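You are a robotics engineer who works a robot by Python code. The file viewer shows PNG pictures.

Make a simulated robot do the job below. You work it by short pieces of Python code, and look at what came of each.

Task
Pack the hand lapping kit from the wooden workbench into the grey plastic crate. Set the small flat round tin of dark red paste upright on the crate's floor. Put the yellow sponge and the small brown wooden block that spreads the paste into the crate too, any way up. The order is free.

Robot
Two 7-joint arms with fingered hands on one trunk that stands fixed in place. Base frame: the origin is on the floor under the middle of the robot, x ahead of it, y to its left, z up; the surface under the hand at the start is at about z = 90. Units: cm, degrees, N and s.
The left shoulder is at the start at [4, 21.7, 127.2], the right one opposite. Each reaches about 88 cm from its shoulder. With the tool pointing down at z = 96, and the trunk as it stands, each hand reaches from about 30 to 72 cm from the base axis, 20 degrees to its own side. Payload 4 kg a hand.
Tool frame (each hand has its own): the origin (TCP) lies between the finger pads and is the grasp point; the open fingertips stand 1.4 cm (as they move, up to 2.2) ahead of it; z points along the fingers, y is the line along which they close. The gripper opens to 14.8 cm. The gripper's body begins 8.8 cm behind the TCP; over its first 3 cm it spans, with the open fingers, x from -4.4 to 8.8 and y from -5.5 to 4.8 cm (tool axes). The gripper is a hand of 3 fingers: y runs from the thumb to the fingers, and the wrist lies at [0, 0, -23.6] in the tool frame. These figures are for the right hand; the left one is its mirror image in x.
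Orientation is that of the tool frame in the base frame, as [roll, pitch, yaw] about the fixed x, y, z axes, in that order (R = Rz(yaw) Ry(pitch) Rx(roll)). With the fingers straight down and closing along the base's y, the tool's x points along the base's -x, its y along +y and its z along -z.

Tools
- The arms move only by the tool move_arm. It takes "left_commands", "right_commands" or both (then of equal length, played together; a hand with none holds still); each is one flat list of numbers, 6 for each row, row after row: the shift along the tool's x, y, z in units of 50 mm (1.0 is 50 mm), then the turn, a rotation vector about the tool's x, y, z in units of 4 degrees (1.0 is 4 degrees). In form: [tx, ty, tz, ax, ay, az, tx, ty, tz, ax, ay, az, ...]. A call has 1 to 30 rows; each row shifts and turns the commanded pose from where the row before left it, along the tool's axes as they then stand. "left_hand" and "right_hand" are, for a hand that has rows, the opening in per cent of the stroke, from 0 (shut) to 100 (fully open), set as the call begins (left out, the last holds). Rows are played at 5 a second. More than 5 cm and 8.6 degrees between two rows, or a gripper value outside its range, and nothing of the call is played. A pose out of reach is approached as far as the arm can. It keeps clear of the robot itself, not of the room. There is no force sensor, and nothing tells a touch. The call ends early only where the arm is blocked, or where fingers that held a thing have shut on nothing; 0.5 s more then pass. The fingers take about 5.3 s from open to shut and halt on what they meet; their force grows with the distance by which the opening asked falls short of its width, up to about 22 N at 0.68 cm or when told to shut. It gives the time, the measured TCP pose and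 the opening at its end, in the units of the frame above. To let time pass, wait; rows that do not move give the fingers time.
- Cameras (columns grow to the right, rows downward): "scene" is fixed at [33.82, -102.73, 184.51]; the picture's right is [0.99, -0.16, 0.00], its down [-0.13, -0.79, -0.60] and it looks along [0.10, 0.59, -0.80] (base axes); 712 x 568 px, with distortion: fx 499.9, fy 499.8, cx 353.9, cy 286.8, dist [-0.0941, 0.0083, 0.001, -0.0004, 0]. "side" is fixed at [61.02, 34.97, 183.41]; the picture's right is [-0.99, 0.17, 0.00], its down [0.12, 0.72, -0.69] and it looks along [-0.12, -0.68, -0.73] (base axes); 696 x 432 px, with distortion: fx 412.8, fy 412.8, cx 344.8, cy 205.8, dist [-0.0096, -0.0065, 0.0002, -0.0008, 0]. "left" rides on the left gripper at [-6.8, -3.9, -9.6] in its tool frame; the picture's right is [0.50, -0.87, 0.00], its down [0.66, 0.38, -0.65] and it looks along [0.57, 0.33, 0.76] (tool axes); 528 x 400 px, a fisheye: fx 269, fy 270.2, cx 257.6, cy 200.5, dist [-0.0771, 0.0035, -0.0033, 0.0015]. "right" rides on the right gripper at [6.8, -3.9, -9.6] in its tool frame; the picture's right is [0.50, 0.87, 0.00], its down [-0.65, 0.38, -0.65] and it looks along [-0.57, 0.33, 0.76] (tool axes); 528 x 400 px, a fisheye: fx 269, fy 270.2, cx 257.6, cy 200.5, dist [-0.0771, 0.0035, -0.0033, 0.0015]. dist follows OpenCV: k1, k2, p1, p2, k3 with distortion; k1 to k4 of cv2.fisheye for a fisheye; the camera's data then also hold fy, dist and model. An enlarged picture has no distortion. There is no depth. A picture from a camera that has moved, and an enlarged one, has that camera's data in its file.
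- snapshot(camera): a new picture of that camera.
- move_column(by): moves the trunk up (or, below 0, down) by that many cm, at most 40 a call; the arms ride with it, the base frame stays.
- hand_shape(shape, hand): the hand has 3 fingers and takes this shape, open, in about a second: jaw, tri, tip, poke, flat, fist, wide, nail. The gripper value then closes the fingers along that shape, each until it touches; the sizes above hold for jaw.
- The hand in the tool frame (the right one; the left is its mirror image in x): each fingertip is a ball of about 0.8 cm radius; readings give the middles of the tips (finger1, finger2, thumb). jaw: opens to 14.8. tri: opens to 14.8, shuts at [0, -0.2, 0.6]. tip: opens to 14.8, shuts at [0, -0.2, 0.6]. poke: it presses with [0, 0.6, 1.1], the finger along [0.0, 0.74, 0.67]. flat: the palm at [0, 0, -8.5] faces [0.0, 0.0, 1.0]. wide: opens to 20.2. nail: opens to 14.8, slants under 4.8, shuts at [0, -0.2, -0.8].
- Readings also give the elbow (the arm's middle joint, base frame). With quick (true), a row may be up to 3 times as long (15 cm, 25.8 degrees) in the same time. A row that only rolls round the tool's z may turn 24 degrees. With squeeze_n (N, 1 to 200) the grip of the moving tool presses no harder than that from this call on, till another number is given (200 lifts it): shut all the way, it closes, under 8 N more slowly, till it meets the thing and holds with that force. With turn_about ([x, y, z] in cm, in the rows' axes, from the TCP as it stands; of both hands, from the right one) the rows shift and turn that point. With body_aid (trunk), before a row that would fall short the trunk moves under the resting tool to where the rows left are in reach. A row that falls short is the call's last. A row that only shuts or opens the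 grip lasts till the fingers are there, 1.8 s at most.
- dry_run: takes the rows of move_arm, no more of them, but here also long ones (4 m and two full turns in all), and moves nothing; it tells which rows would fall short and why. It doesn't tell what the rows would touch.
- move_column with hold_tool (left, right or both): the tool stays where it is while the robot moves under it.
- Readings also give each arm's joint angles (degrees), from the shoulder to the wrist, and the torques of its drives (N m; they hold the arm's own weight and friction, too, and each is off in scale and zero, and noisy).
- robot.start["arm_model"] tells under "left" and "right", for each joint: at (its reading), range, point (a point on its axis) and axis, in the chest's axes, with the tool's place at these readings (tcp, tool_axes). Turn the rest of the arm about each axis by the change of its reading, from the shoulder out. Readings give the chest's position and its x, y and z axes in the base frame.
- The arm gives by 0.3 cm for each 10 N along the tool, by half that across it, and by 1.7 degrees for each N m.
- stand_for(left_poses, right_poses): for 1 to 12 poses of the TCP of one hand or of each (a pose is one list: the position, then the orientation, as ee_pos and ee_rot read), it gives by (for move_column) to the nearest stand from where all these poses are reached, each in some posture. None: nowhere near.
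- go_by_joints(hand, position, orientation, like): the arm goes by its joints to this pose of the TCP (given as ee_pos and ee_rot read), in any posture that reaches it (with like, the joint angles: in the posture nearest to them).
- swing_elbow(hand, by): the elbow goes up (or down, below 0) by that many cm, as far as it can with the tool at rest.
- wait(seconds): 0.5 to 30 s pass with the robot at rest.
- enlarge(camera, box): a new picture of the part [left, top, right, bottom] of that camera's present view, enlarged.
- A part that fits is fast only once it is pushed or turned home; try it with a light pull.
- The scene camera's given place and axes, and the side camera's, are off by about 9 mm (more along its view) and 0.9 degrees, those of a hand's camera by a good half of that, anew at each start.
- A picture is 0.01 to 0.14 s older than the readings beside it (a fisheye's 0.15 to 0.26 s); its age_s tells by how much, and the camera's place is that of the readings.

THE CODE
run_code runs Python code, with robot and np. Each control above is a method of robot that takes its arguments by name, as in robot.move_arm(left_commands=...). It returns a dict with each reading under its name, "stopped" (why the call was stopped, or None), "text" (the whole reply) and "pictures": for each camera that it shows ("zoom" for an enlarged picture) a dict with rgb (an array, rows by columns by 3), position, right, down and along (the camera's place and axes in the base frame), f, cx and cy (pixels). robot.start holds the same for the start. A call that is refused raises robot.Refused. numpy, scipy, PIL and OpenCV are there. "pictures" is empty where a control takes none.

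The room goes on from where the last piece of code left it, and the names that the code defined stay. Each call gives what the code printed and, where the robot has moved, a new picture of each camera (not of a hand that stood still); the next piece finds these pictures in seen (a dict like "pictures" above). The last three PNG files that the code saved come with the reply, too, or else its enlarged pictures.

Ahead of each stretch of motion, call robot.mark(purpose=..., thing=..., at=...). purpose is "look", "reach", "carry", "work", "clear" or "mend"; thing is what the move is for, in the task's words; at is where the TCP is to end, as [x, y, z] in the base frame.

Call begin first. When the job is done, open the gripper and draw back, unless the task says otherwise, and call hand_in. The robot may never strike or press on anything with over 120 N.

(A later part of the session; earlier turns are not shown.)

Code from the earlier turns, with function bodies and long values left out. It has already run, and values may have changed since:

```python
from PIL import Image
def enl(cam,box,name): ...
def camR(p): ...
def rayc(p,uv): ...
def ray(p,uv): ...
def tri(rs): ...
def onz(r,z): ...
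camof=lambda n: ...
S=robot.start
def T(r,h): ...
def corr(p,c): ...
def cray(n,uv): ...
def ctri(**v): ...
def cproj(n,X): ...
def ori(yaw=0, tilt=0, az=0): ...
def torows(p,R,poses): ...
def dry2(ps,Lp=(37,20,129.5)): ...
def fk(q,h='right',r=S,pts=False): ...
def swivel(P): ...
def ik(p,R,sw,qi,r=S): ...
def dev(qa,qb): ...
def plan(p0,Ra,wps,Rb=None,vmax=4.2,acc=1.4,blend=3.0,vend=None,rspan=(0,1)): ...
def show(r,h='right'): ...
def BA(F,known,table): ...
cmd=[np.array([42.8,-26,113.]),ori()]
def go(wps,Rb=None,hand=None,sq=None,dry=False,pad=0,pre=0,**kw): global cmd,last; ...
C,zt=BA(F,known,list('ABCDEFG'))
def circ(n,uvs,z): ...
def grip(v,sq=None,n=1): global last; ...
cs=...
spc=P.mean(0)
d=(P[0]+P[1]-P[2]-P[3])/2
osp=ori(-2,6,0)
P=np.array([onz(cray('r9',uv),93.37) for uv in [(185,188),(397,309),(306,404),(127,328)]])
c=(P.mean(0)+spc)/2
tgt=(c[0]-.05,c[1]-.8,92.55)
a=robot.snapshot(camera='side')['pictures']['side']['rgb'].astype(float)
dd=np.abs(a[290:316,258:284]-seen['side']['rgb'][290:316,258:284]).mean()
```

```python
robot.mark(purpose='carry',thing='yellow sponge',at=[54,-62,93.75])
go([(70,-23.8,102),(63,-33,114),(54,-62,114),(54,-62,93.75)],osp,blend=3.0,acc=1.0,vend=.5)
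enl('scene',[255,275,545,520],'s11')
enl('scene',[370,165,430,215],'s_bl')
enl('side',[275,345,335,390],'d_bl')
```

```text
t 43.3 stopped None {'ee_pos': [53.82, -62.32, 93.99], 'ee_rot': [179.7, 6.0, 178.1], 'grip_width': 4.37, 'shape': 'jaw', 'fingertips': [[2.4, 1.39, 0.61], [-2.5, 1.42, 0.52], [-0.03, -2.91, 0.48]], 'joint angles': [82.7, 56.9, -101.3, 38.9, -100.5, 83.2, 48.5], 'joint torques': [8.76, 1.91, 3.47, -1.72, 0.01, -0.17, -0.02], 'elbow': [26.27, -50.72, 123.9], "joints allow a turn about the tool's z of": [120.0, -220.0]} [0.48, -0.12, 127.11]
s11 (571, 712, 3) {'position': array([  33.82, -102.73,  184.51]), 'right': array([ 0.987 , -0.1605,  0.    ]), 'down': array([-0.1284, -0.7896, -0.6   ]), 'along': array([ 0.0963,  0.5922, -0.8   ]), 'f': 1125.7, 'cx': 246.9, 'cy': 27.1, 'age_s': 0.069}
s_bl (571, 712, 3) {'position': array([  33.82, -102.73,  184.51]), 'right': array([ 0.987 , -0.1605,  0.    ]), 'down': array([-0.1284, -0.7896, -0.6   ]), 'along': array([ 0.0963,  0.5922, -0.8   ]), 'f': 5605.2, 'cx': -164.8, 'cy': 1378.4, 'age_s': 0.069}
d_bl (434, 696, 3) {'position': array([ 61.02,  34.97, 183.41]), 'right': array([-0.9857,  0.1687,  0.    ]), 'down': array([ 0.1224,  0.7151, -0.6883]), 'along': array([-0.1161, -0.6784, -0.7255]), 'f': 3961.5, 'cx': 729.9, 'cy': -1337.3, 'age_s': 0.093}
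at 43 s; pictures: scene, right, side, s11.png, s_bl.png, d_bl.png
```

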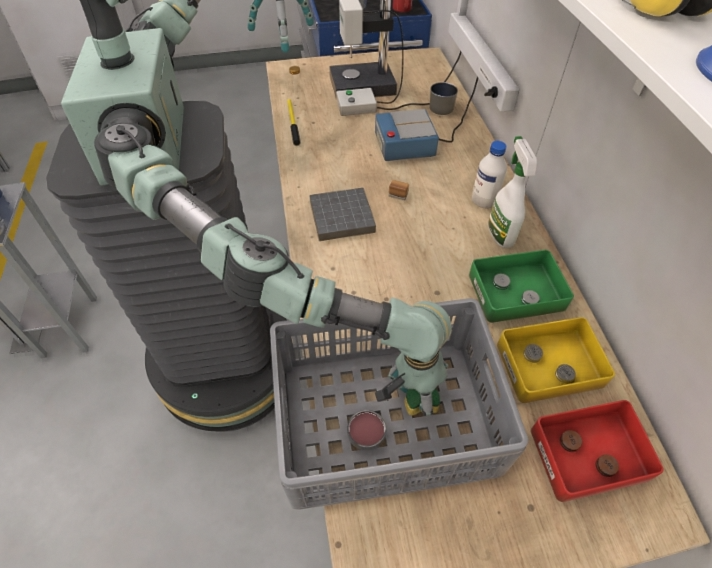

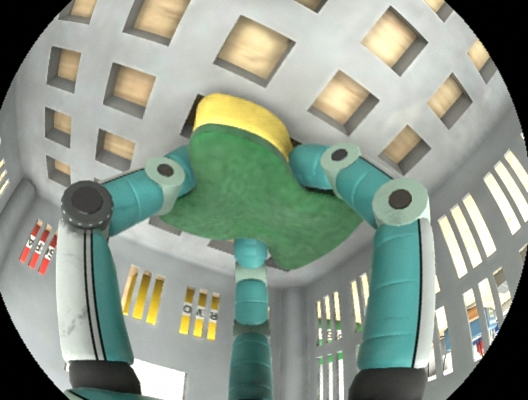

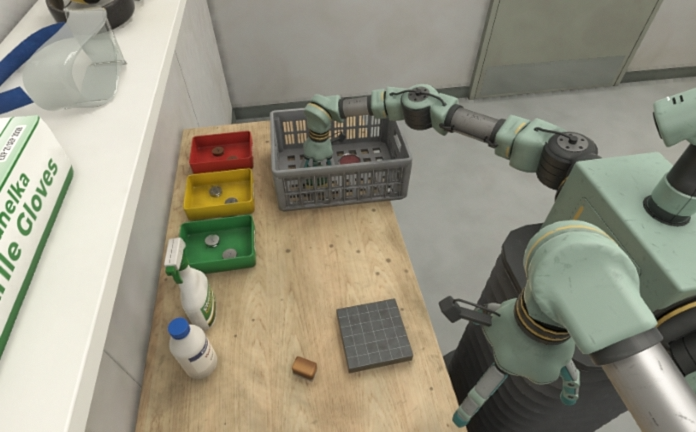

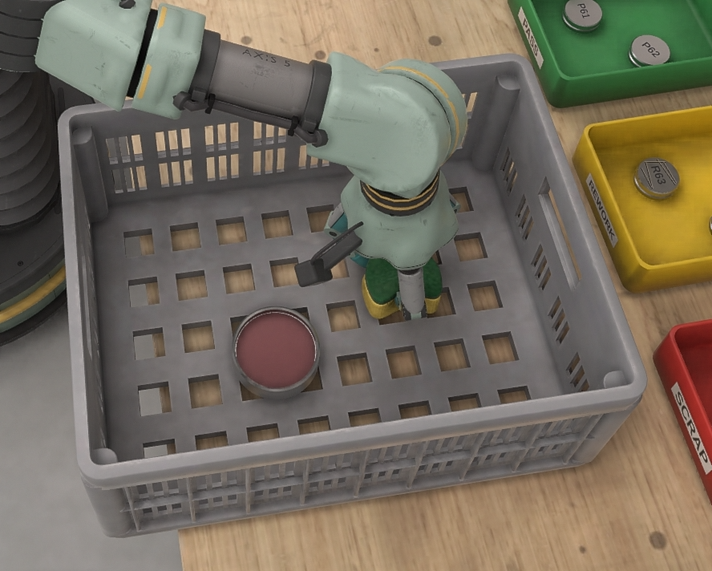

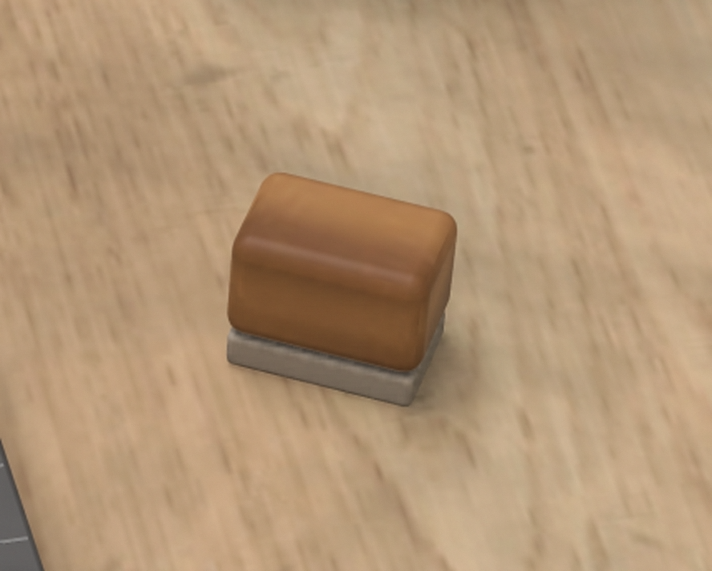

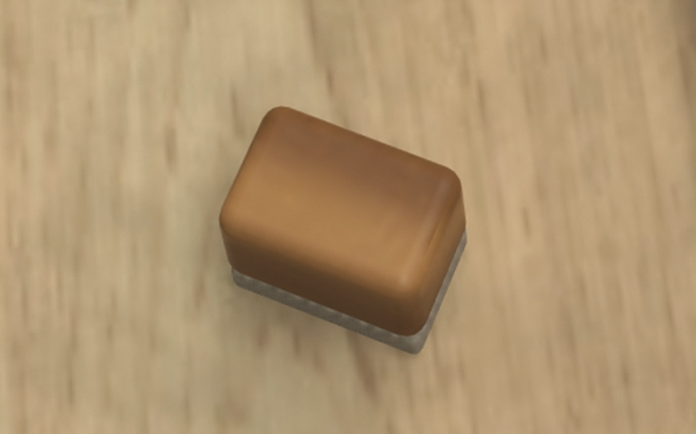

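```python
robot.mark(purpose='clear',thing='yellow sponge',at=[54,-62,113])
grip(73)
P=np.array([onz(cray('s_bl',uv),zt) for uv in[(227,361),(410,406),(444,335)]]+[onz(cray('d_bl',uv),zt) for uv in[(233,283),(417,354),(467,245)]])
print(P.round(2),P.mean(0),ctri(s_bl=(345,222),d_bl=(342,195)));blc=P.mean(0)
print('demagnetiser',onz(cray('s0',(385,161)),zt),onz(cray('s0',(437,156)),zt))
obl=ori(60,2,18)
seq=[((54,-62,113),osp),((58,-36,113),ori(30,4,10)),((64,-2.4,103),obl),((64,-2.4,93.1),obl),((63,-4,103),obl),((51,-38,114),obl),((42,-59,114),obl),((42,-59,94.2),obl)]
print(robot.dry_run(right_commands=torows(*cmd,seq))['text'])
```

```text
t 44.7 stopped None {'ee_pos': [53.74, -62.35, 93.7], 'ee_rot': [179.8, 6.0, 177.9], 'grip_width': 10.82, 'shape': 'jaw', 'fingertips': [[5.44, 3.09, 0.6], [-5.52, 3.07, 0.57], [0.04, -6.27, 0.64]], 'joint angles': [82.6, 56.9, -101.3, 38.9, -100.5, 83.0, 48.6], 'joint torques': [9.46, 1.91, 3.11, -2.23, -0.01, -0.04, -0.1], 'elbow': [26.27, -50.72, 123.9], "joints allow a turn about the tool's z of": [120.0, -220.0]} [0.51, -0.15, 127.1]
[[60.79 -2.17 90.35]
 [64.85 -4.5  90.35]
 [66.27 -2.16 90.35]
 [66.29 -2.01 90.35]
 [62.24  0.31 90.35]
 [60.8  -1.99 90.35]] [63.54007642 -2.08628341 90.34629817] (array([63.48, -2.03, 94.25]), [0.02, 0.02])
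demagnetiser [63.04228965 13.17880935 90.34629817] [79.01681265 12.99812101 90.34629817]
every row is in reach
right fingertips at the last pose, as now bent (base frame): [[36.6, -62.1, 93.4], [42.1, -52.7, 93.7], [47.4, -62.1, 93.8]]
at 45 s; pictures: scene, right, side
```

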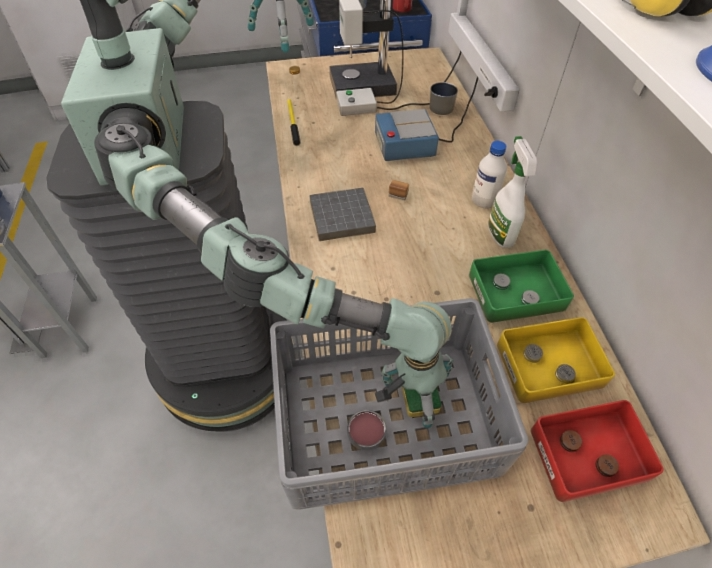

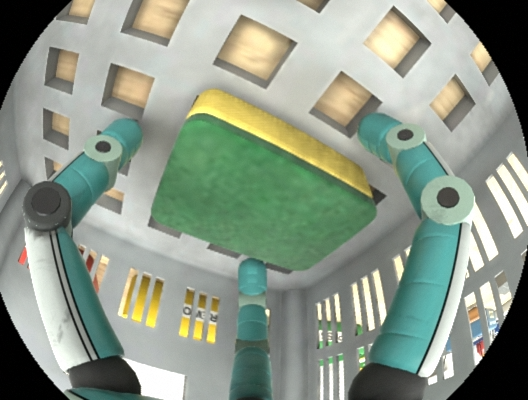

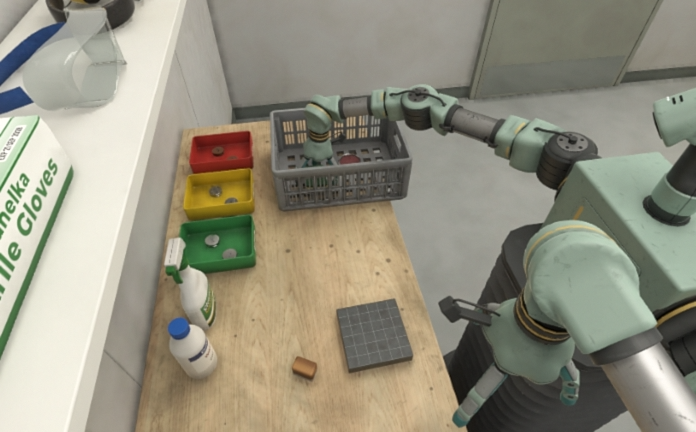

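```python
robot.mark(purpose='reach',thing='small brown wooden block',at=[64.04,-2.36,93.15])
go([(54,-62,113),(58,-36,113),(64.04,-2.36,104),(64.04,-2.36,98)],obl,hand=48,blend=3.0,rspan=(.25,.92))
enl('right',[170,40,350,220],'r12')
enl('side',[255,300,355,400],'d12')
```

```text
t 50.7 stopped None {'ee_pos': [64.06, -2.36, 98.11], 'ee_rot': [-178.8, 1.5, -120.3], 'grip_width': 7.11, 'shape': 'jaw', 'fingertips': [[3.79, 2.21, 0.61], [-3.68, 2.2, 0.5], [0.02, -4.27, 0.53]], 'joint angles': [89.8, 0.6, -104.1, 44.1, -108.8, 93.4, 45.1], 'joint torques': [13.73, -0.79, 3.52, -2.07, -0.03, -0.02, -0.07], 'elbow': [40.55, -19.11, 126.14], "joints allow a turn about the tool's z of": [130.0, -210.0]} [0.62, 0.13, 127.04]
r12 (528, 528, 3) {'position': array([ 63.6, -10.3, 107.7]), 'right': array([-0.9995,  0.0059, -0.0301]), 'down': array([-0.0156,  0.7494,  0.6619]), 'along': array([ 0.0265,  0.662 , -0.749 ]), 'f': 627.2, 'cx': 255.9, 'cy': 475.2, 'age_s': 0.233}
d12 (434, 696, 3) {'position': array([ 61.02,  34.97, 183.41]), 'right': array([-0.9857,  0.1687,  0.    ]), 'down': array([ 0.1224,  0.7151, -0.6883]), 'along': array([-0.1161, -0.6784, -0.7255]), 'f': 1784.7, 'cx': 520.0, 'cy': -407.6, 'age_s': 0.08}
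at 51 s; pictures: scene, right, side, r12.png, d12.png
```

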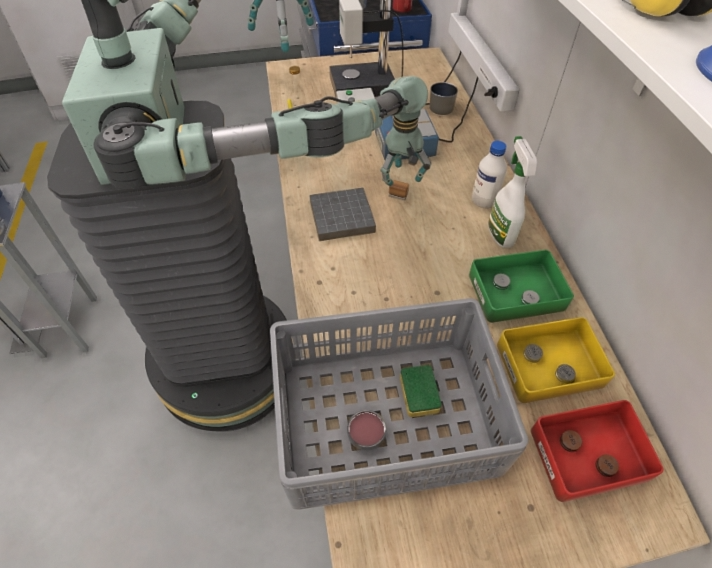

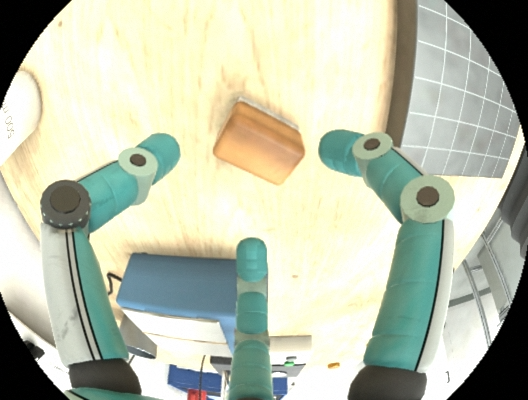

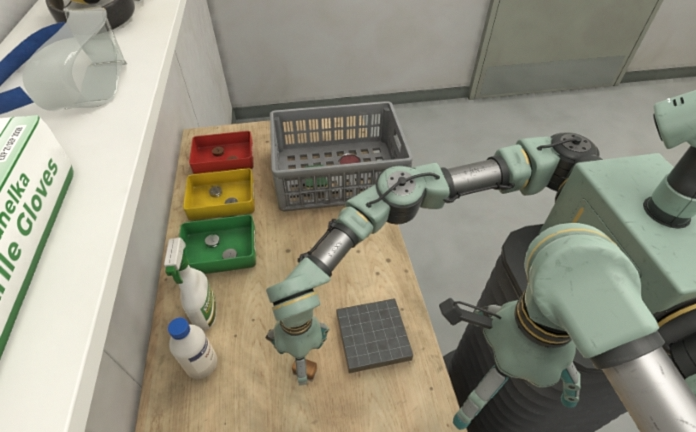

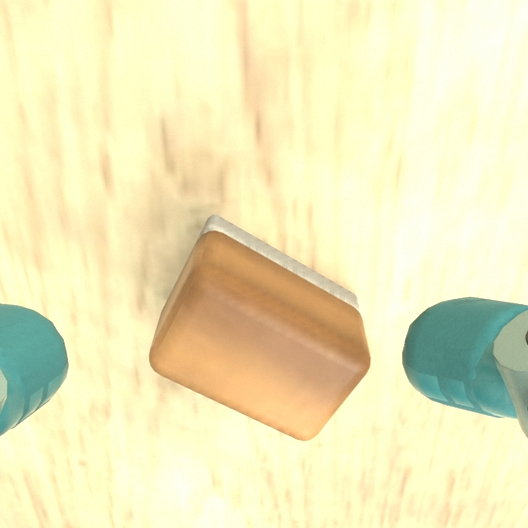

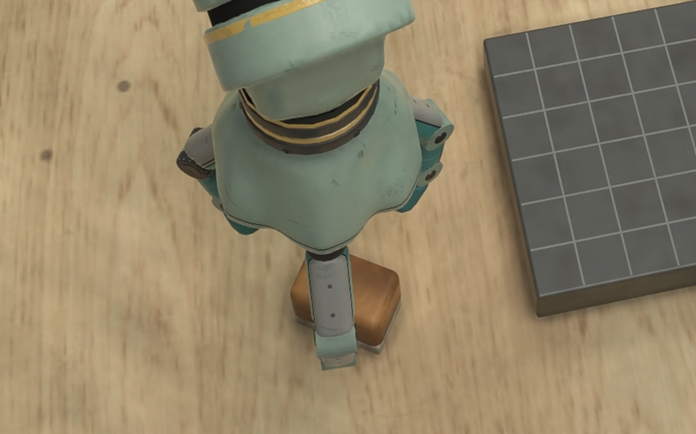

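```python
P=np.array([onz(cray('r12',uv),zt) for uv in [(212,213),(358,296)]]);e=P.mean(0)[:2]-np.array([62.82,-3.33]);print(P.round(2),e)
assert np.linalg.norm(e)<.6
tgt=(64.04+e[0]*.6,-2.36+e[1]*.6,93.05)
robot.mark(purpose='reach',thing='small brown wooden block',at=[round(float(v),2) for v in tgt])
go([tgt],obl,vend=.6)
a=robot.snapshot(camera='right')['pictures']['right']['rgb'].astype(float)
m=a[185:215,245:275].mean((0,1));print(m)
if m[0]-m[2]>60 and m[1]<205: grip(0,8)
enl('right',[160,100,360,300],'r13')
enl('scene',[365,150,440,215],'s13')
```

```text
[[65.23 -4.29 90.35]
 [61.14 -1.94 90.35]] [0.36536831 0.21232802]
t 52.1 stopped None {'ee_pos': [64.32, -2.27, 93.21], 'ee_rot': [-178.8, 1.5, -120.4], 'grip_width': 7.11, 'shape': 'jaw', 'fingertips': [[3.79, 2.21, 0.61], [-3.68, 2.2, 0.5], [0.02, -4.27, 0.53]], 'joint angles': [84.5, -1.8, -104.4, 37.8, -109.1, 89.3, 43.6], 'joint torques': [13.94, -0.62, 2.87, -1.54, -0.05, -0.15, 0.02], 'elbow': [40.3, -17.66, 122.66], "joints allow a turn about the tool's z of": [130.0, -210.0]} [0.62, 0.12, 127.04]
[195.66222222 149.33111111 104.56444444]
t 54.3 stopped None {'ee_pos': [64.32, -2.25, 93.18], 'ee_rot': [-178.8, 1.5, -120.3], 'grip_width': 3.5, 'shape': 'jaw', 'fingertips': [[2.1, 1.22, 0.43], [-2.33, 1.22, 0.45], [-0.12, -2.23, 0.41]], 'joint angles': [84.5, -1.8, -104.4, 37.9, -109.2, 89.3, 43.6], 'joint torques': [13.75, -0.31, 3.05, -1.09, -0.11, -0.08, 0.1], 'elbow': [40.3, -17.66, 122.66], "joints allow a turn about the tool's z of": [130.0, -210.0]} [0.63, 0.13, 127.04]
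r13 (528, 528, 3) {'position': array([ 63.88, -10.32, 102.73]), 'right': array([-0.9995,  0.004 , -0.0306]), 'down': array([-0.0173,  0.7497,  0.6616]), 'along': array([ 0.0256,  0.6618, -0.7492]), 'f': 626.0, 'cx': 256.7, 'cy': 265.3, 'age_s': 0.212}
s13 (571, 712, 3) {'position': array([  33.82, -102.73,  184.51]), 'right': array([ 0.987 , -0.1605,  0.    ]), 'down': array([-0.1284, -0.7896, -0.6   ]), 'along': array([ 0.0963,  0.5922, -0.8   ]), 'f': 4301.3, 'cx': -66.2, 'cy': 1190.5, 'age_s': 0.102}
at 54 s; pictures: scene, right, side, r13.png, s13.png
```

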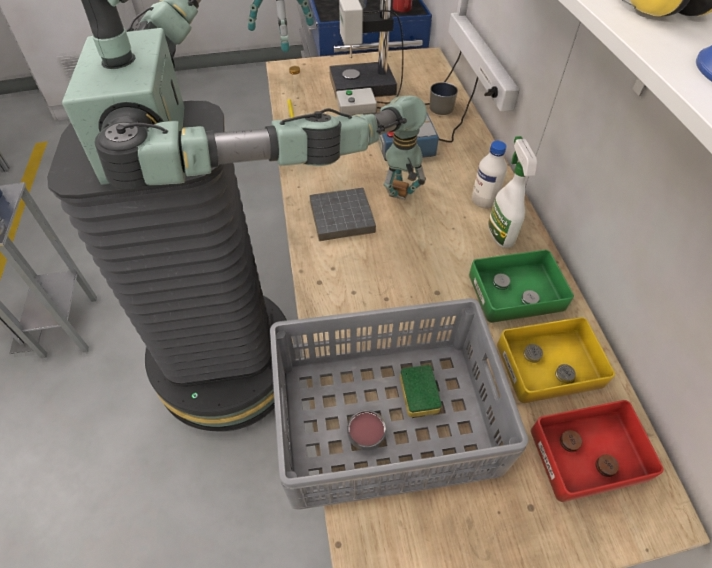

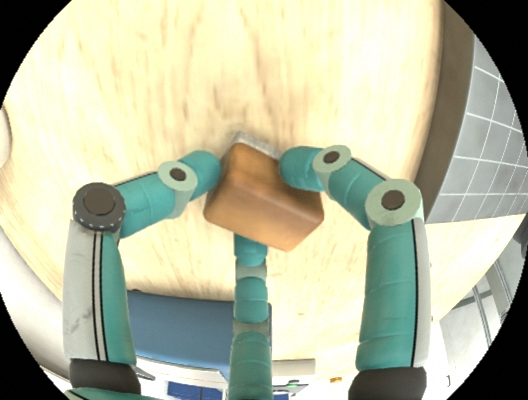

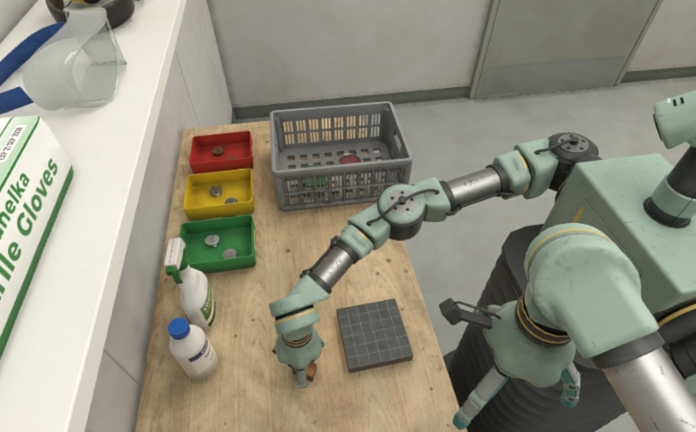

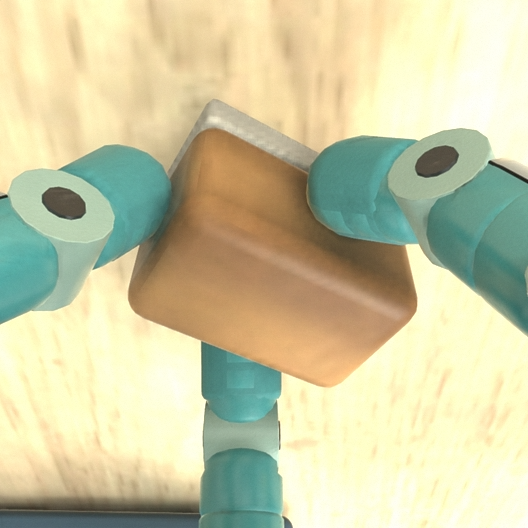

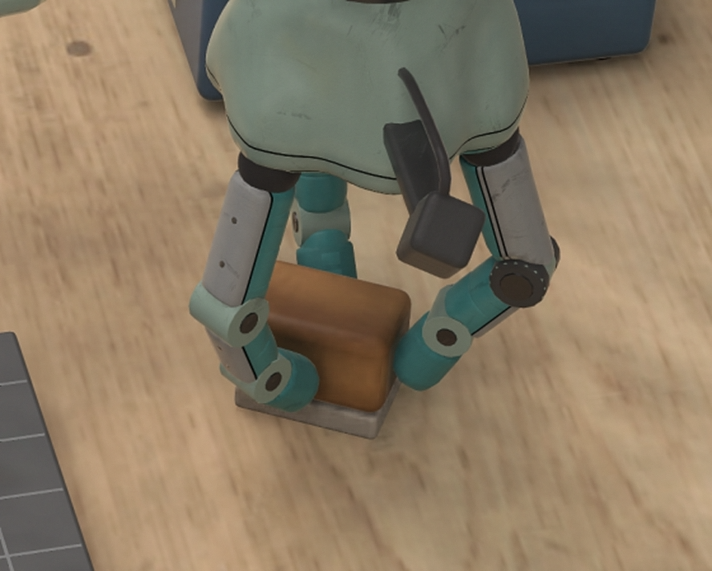

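```python
print('tin',circ('s11',[(233,350),(276,307),(320,348),(277,391)],93.5))
robot.mark(purpose='carry',thing='small brown wooden block',at=[42.3,-60.7,94.2])
go([(64.1,-2.5,102),(52,-34,114.5),(42.3,-60.7,114.5),(42.3,-60.7,96.5)],obl,blend=2.5,acc=1.0,vend=.8)
enl('right',[160,100,360,300],'r14')
enl('scene',[255,275,545,520],'s14')
```

```text
tin (array([ 42.13, -67.69]), 3.64)
t 61.1 stopped None {'ee_pos': [42.54, -60.64, 96.42], 'ee_rot': [-178.9, 1.5, -120.2], 'grip_width': 3.4, 'shape': 'jaw', 'fingertips': [[2.1, 1.22, 0.43], [-2.17, 1.32, 0.43], [0.01, -2.15, 0.53]], 'joint angles': [101.3, 77.4, -118.7, 76.7, -107.1, 84.9, 3.1], 'joint torques': [6.04, -4.39, 5.28, -1.35, 0.0, -0.05, 0.07], 'elbow': [14.62, -56.76, 127.82], "joints allow a turn about the tool's z of": [170.0, -170.0]} [0.44, -0.19, 127.14]
r14 (528, 528, 3) {'position': array([ 41.93, -68.73, 105.97]), 'right': array([-0.9995,  0.0041, -0.0303]), 'down': array([-0.0171,  0.7472,  0.6643]), 'along': array([ 0.0254,  0.6646, -0.7468]), 'f': 626.0, 'cx': 256.7, 'cy': 265.3, 'age_s': 0.236}
s14 (571, 712, 3) {'position': array([  33.82, -102.73,  184.51]), 'right': array([ 0.987 , -0.1605,  0.    ]), 'down': array([-0.1284, -0.7896, -0.6   ]), 'along': array([ 0.0963,  0.5922, -0.8   ]), 'f': 1125.7, 'cx': 246.9, 'cy': 27.1, 'age_s': 0.06}
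at 61 s; pictures: scene, right, side, r14.png, s14.png
```

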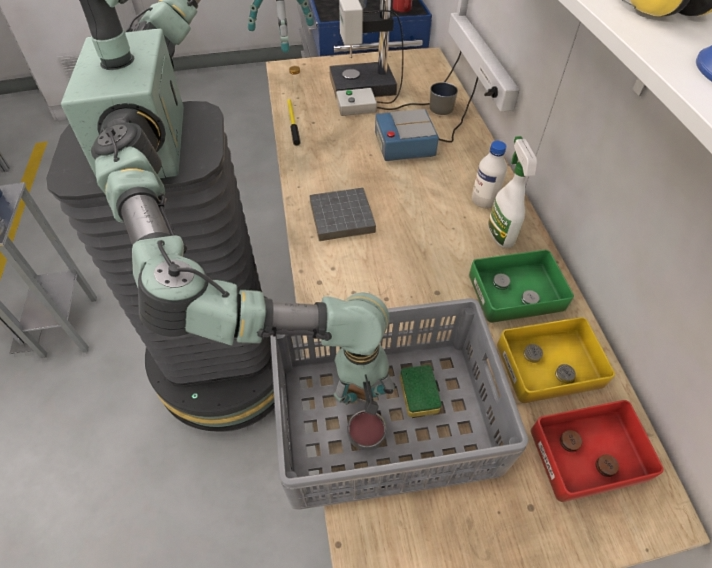

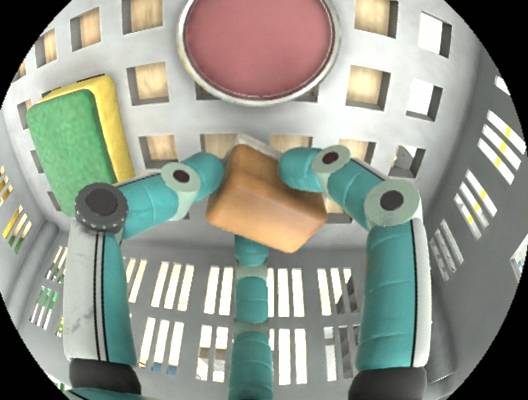

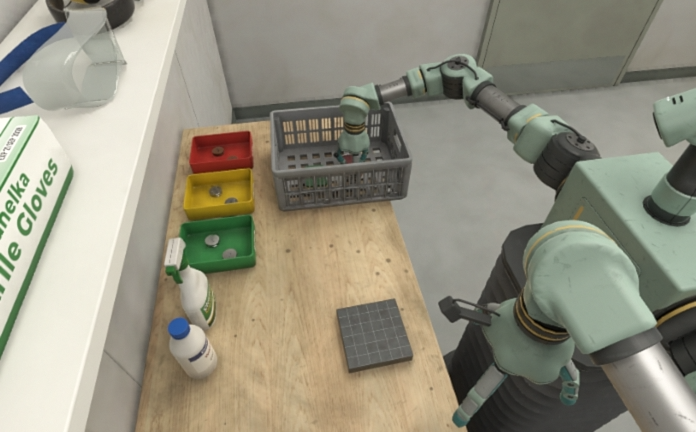

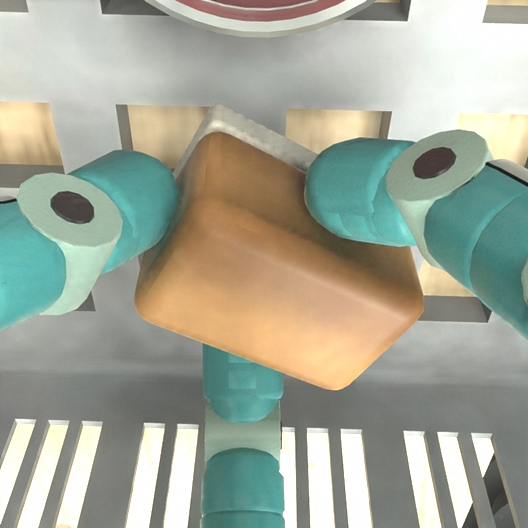

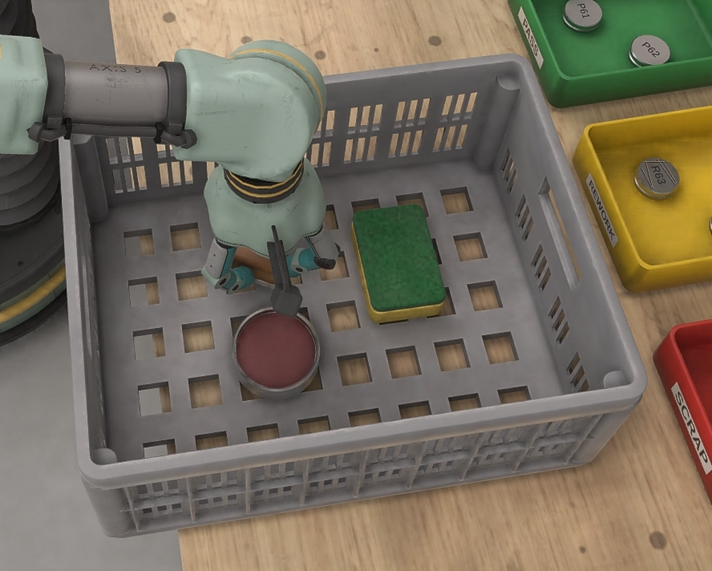

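```python
go([(42.4,-60.6,94.33)],obl,acc=.6,vend=.25)
robot.mark(purpose='clear',thing='small brown wooden block',at=[42,-52,121])
grip(39)
go([(42.4,-60.8,114),(42,-52,121)],obl,acc=1.0,blend=2.0)
enl('scene',[320,350,460,465],'s15')
enl('scene',[255,275,545,520],'s16')
a=robot.snapshot(camera='scene')['pictures']['scene']['rgb']
Image.fromarray((np.abs(a.astype(int)-S['pictures']['scene']['rgb'].astype(int)).clip(0,85)*3).astype(np.uint8)).save('diff.png')
```

```text
t 62.5 stopped None {'ee_pos': [42.32, -60.63, 94.27], 'ee_rot': [-178.9, 1.5, -120.2], 'grip_width': 3.42, 'shape': 'jaw', 'fingertips': [[2.1, 1.22, 0.43], [-2.25, 1.26, 0.42], [0.01, -2.15, 0.53]], 'joint angles': [97.7, 76.7, -118.5, 75.9, -105.1, 80.8, 4.4], 'joint torques': [6.33, -2.96, 5.07, -1.27, -0.01, -0.17, -0.04], 'elbow': [14.97, -56.64, 127.29], "joints allow a turn about the tool's z of": [170.0, -170.0]} [0.44, -0.19, 127.14]
t 63.7 stopped None {'ee_pos': [42.29, -60.65, 94.27], 'ee_rot': [-179.0, 1.5, -120.2], 'grip_width': 5.87, 'shape': 'jaw', 'fingertips': [[3.12, 1.75, 0.52], [-3.19, 1.75, 0.52], [-0.03, -3.56, 0.51]], 'joint angles': [97.7, 76.7, -118.5, 75.9, -105.1, 80.8, 4.4], 'joint torques': [6.42, -1.99, 5.07, -1.38, -0.09, -0.13, 0.07], 'elbow': [14.97, -56.64, 127.29], "joints allow a turn about the tool's z of": [170.0, -170.0]} [0.43, -0.19, 127.14]
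t 66.5 stopped None {'ee_pos': [41.99, -52.16, 121.08], 'ee_rot': [-178.9, 1.5, -120.2], 'grip_width': 5.88, 'shape': 'jaw', 'fingertips': [[3.16, 1.86, 0.57], [-3.19, 1.75, 0.52], [-0.03, -3.56, 0.51]], 'joint angles': [137.3, 71.9, -119.2, 87.4, -125.4, 132.3, -4.5], 'joint torques': [6.43, -14.89, 6.1, -1.67, 0.03, 0.03, 0.0], 'elbow': [14.34, -55.57, 136.26], "joints allow a turn about the tool's z of": [200.0, -170.0]} [0.49, -0.18, 126.97]
s15 (571, 712, 3) {'position': array([  33.82, -102.73,  184.51]), 'right': array([ 0.987 , -0.1605,  0.    ]), 'down': array([-0.1284, -0.7896, -0.6   ]), 'along': array([ 0.0963,  0.5922, -0.8   ]), 'f': 2424.6, 'cx': 177.3, 'cy': -307.3, 'age_s': 0.098}
s16 (571, 712, 3) {'position': array([  33.82, -102.73,  184.51]), 'right': array([ 0.987 , -0.1605,  0.    ]), 'down': array([-0.1284, -0.7896, -0.6   ]), 'along': array([ 0.0963,  0.5922, -0.8   ]), 'f': 1125.7, 'cx': 246.9, 'cy': 27.1, 'age_s': 0.098}
at 67 s; pictures: scene, right, side, s15.png, s16.png, diff.png
```

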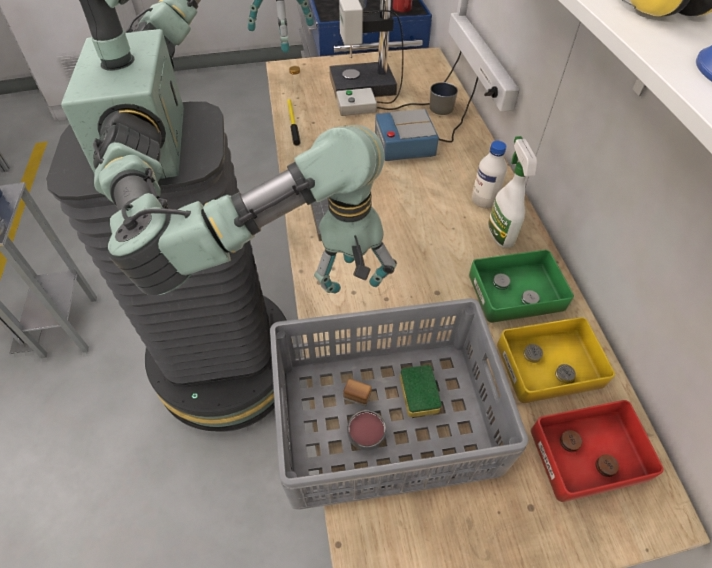

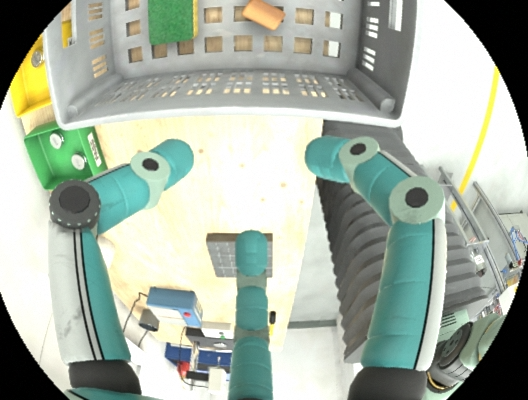

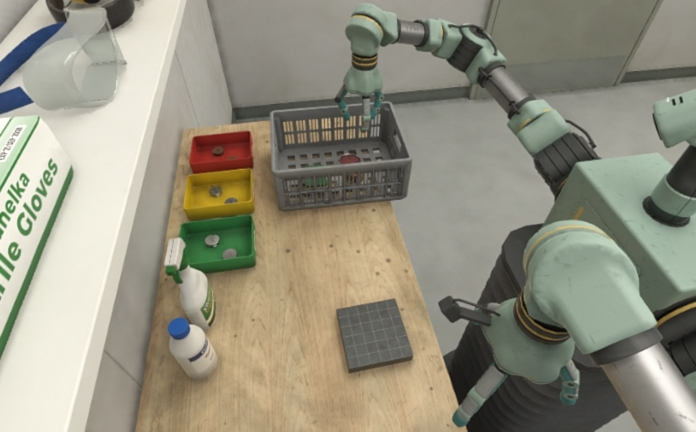

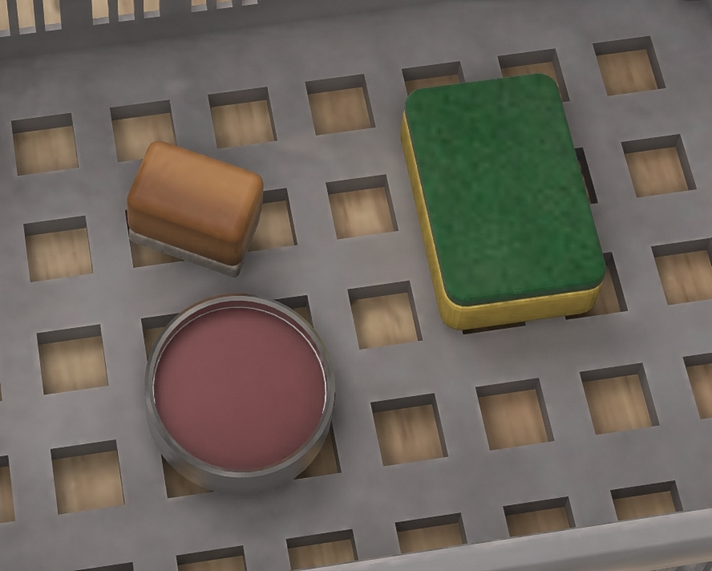

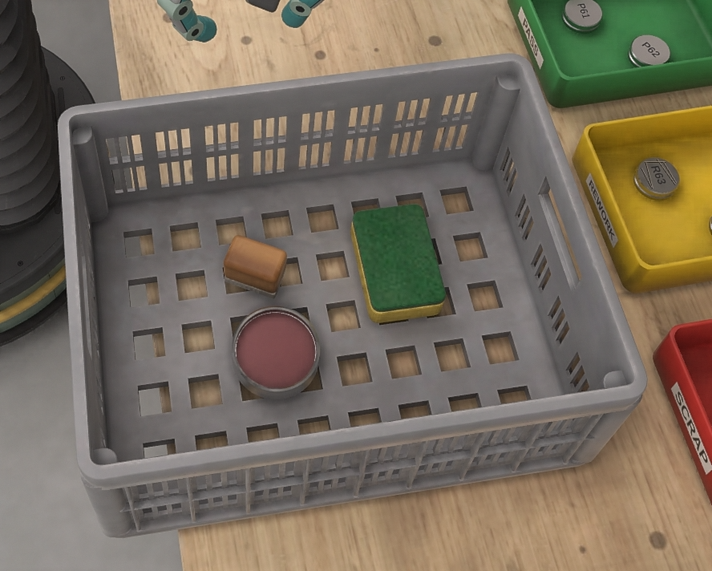

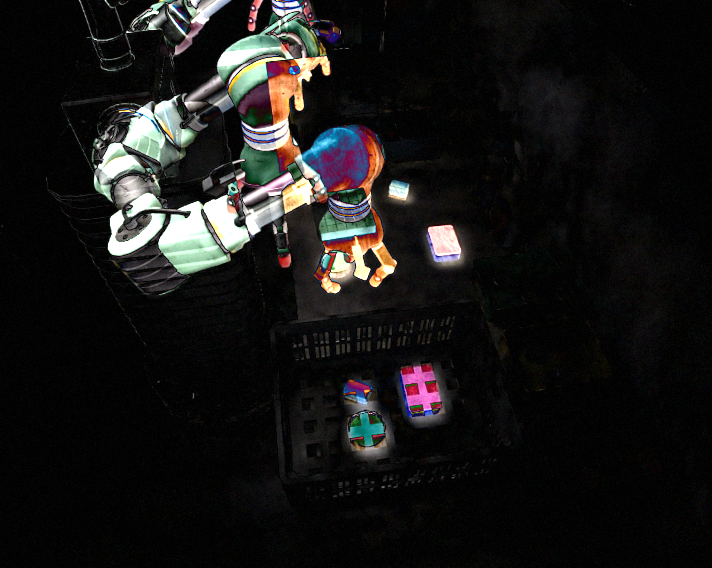

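Request:
hand_in()

```text
Handed in.
```

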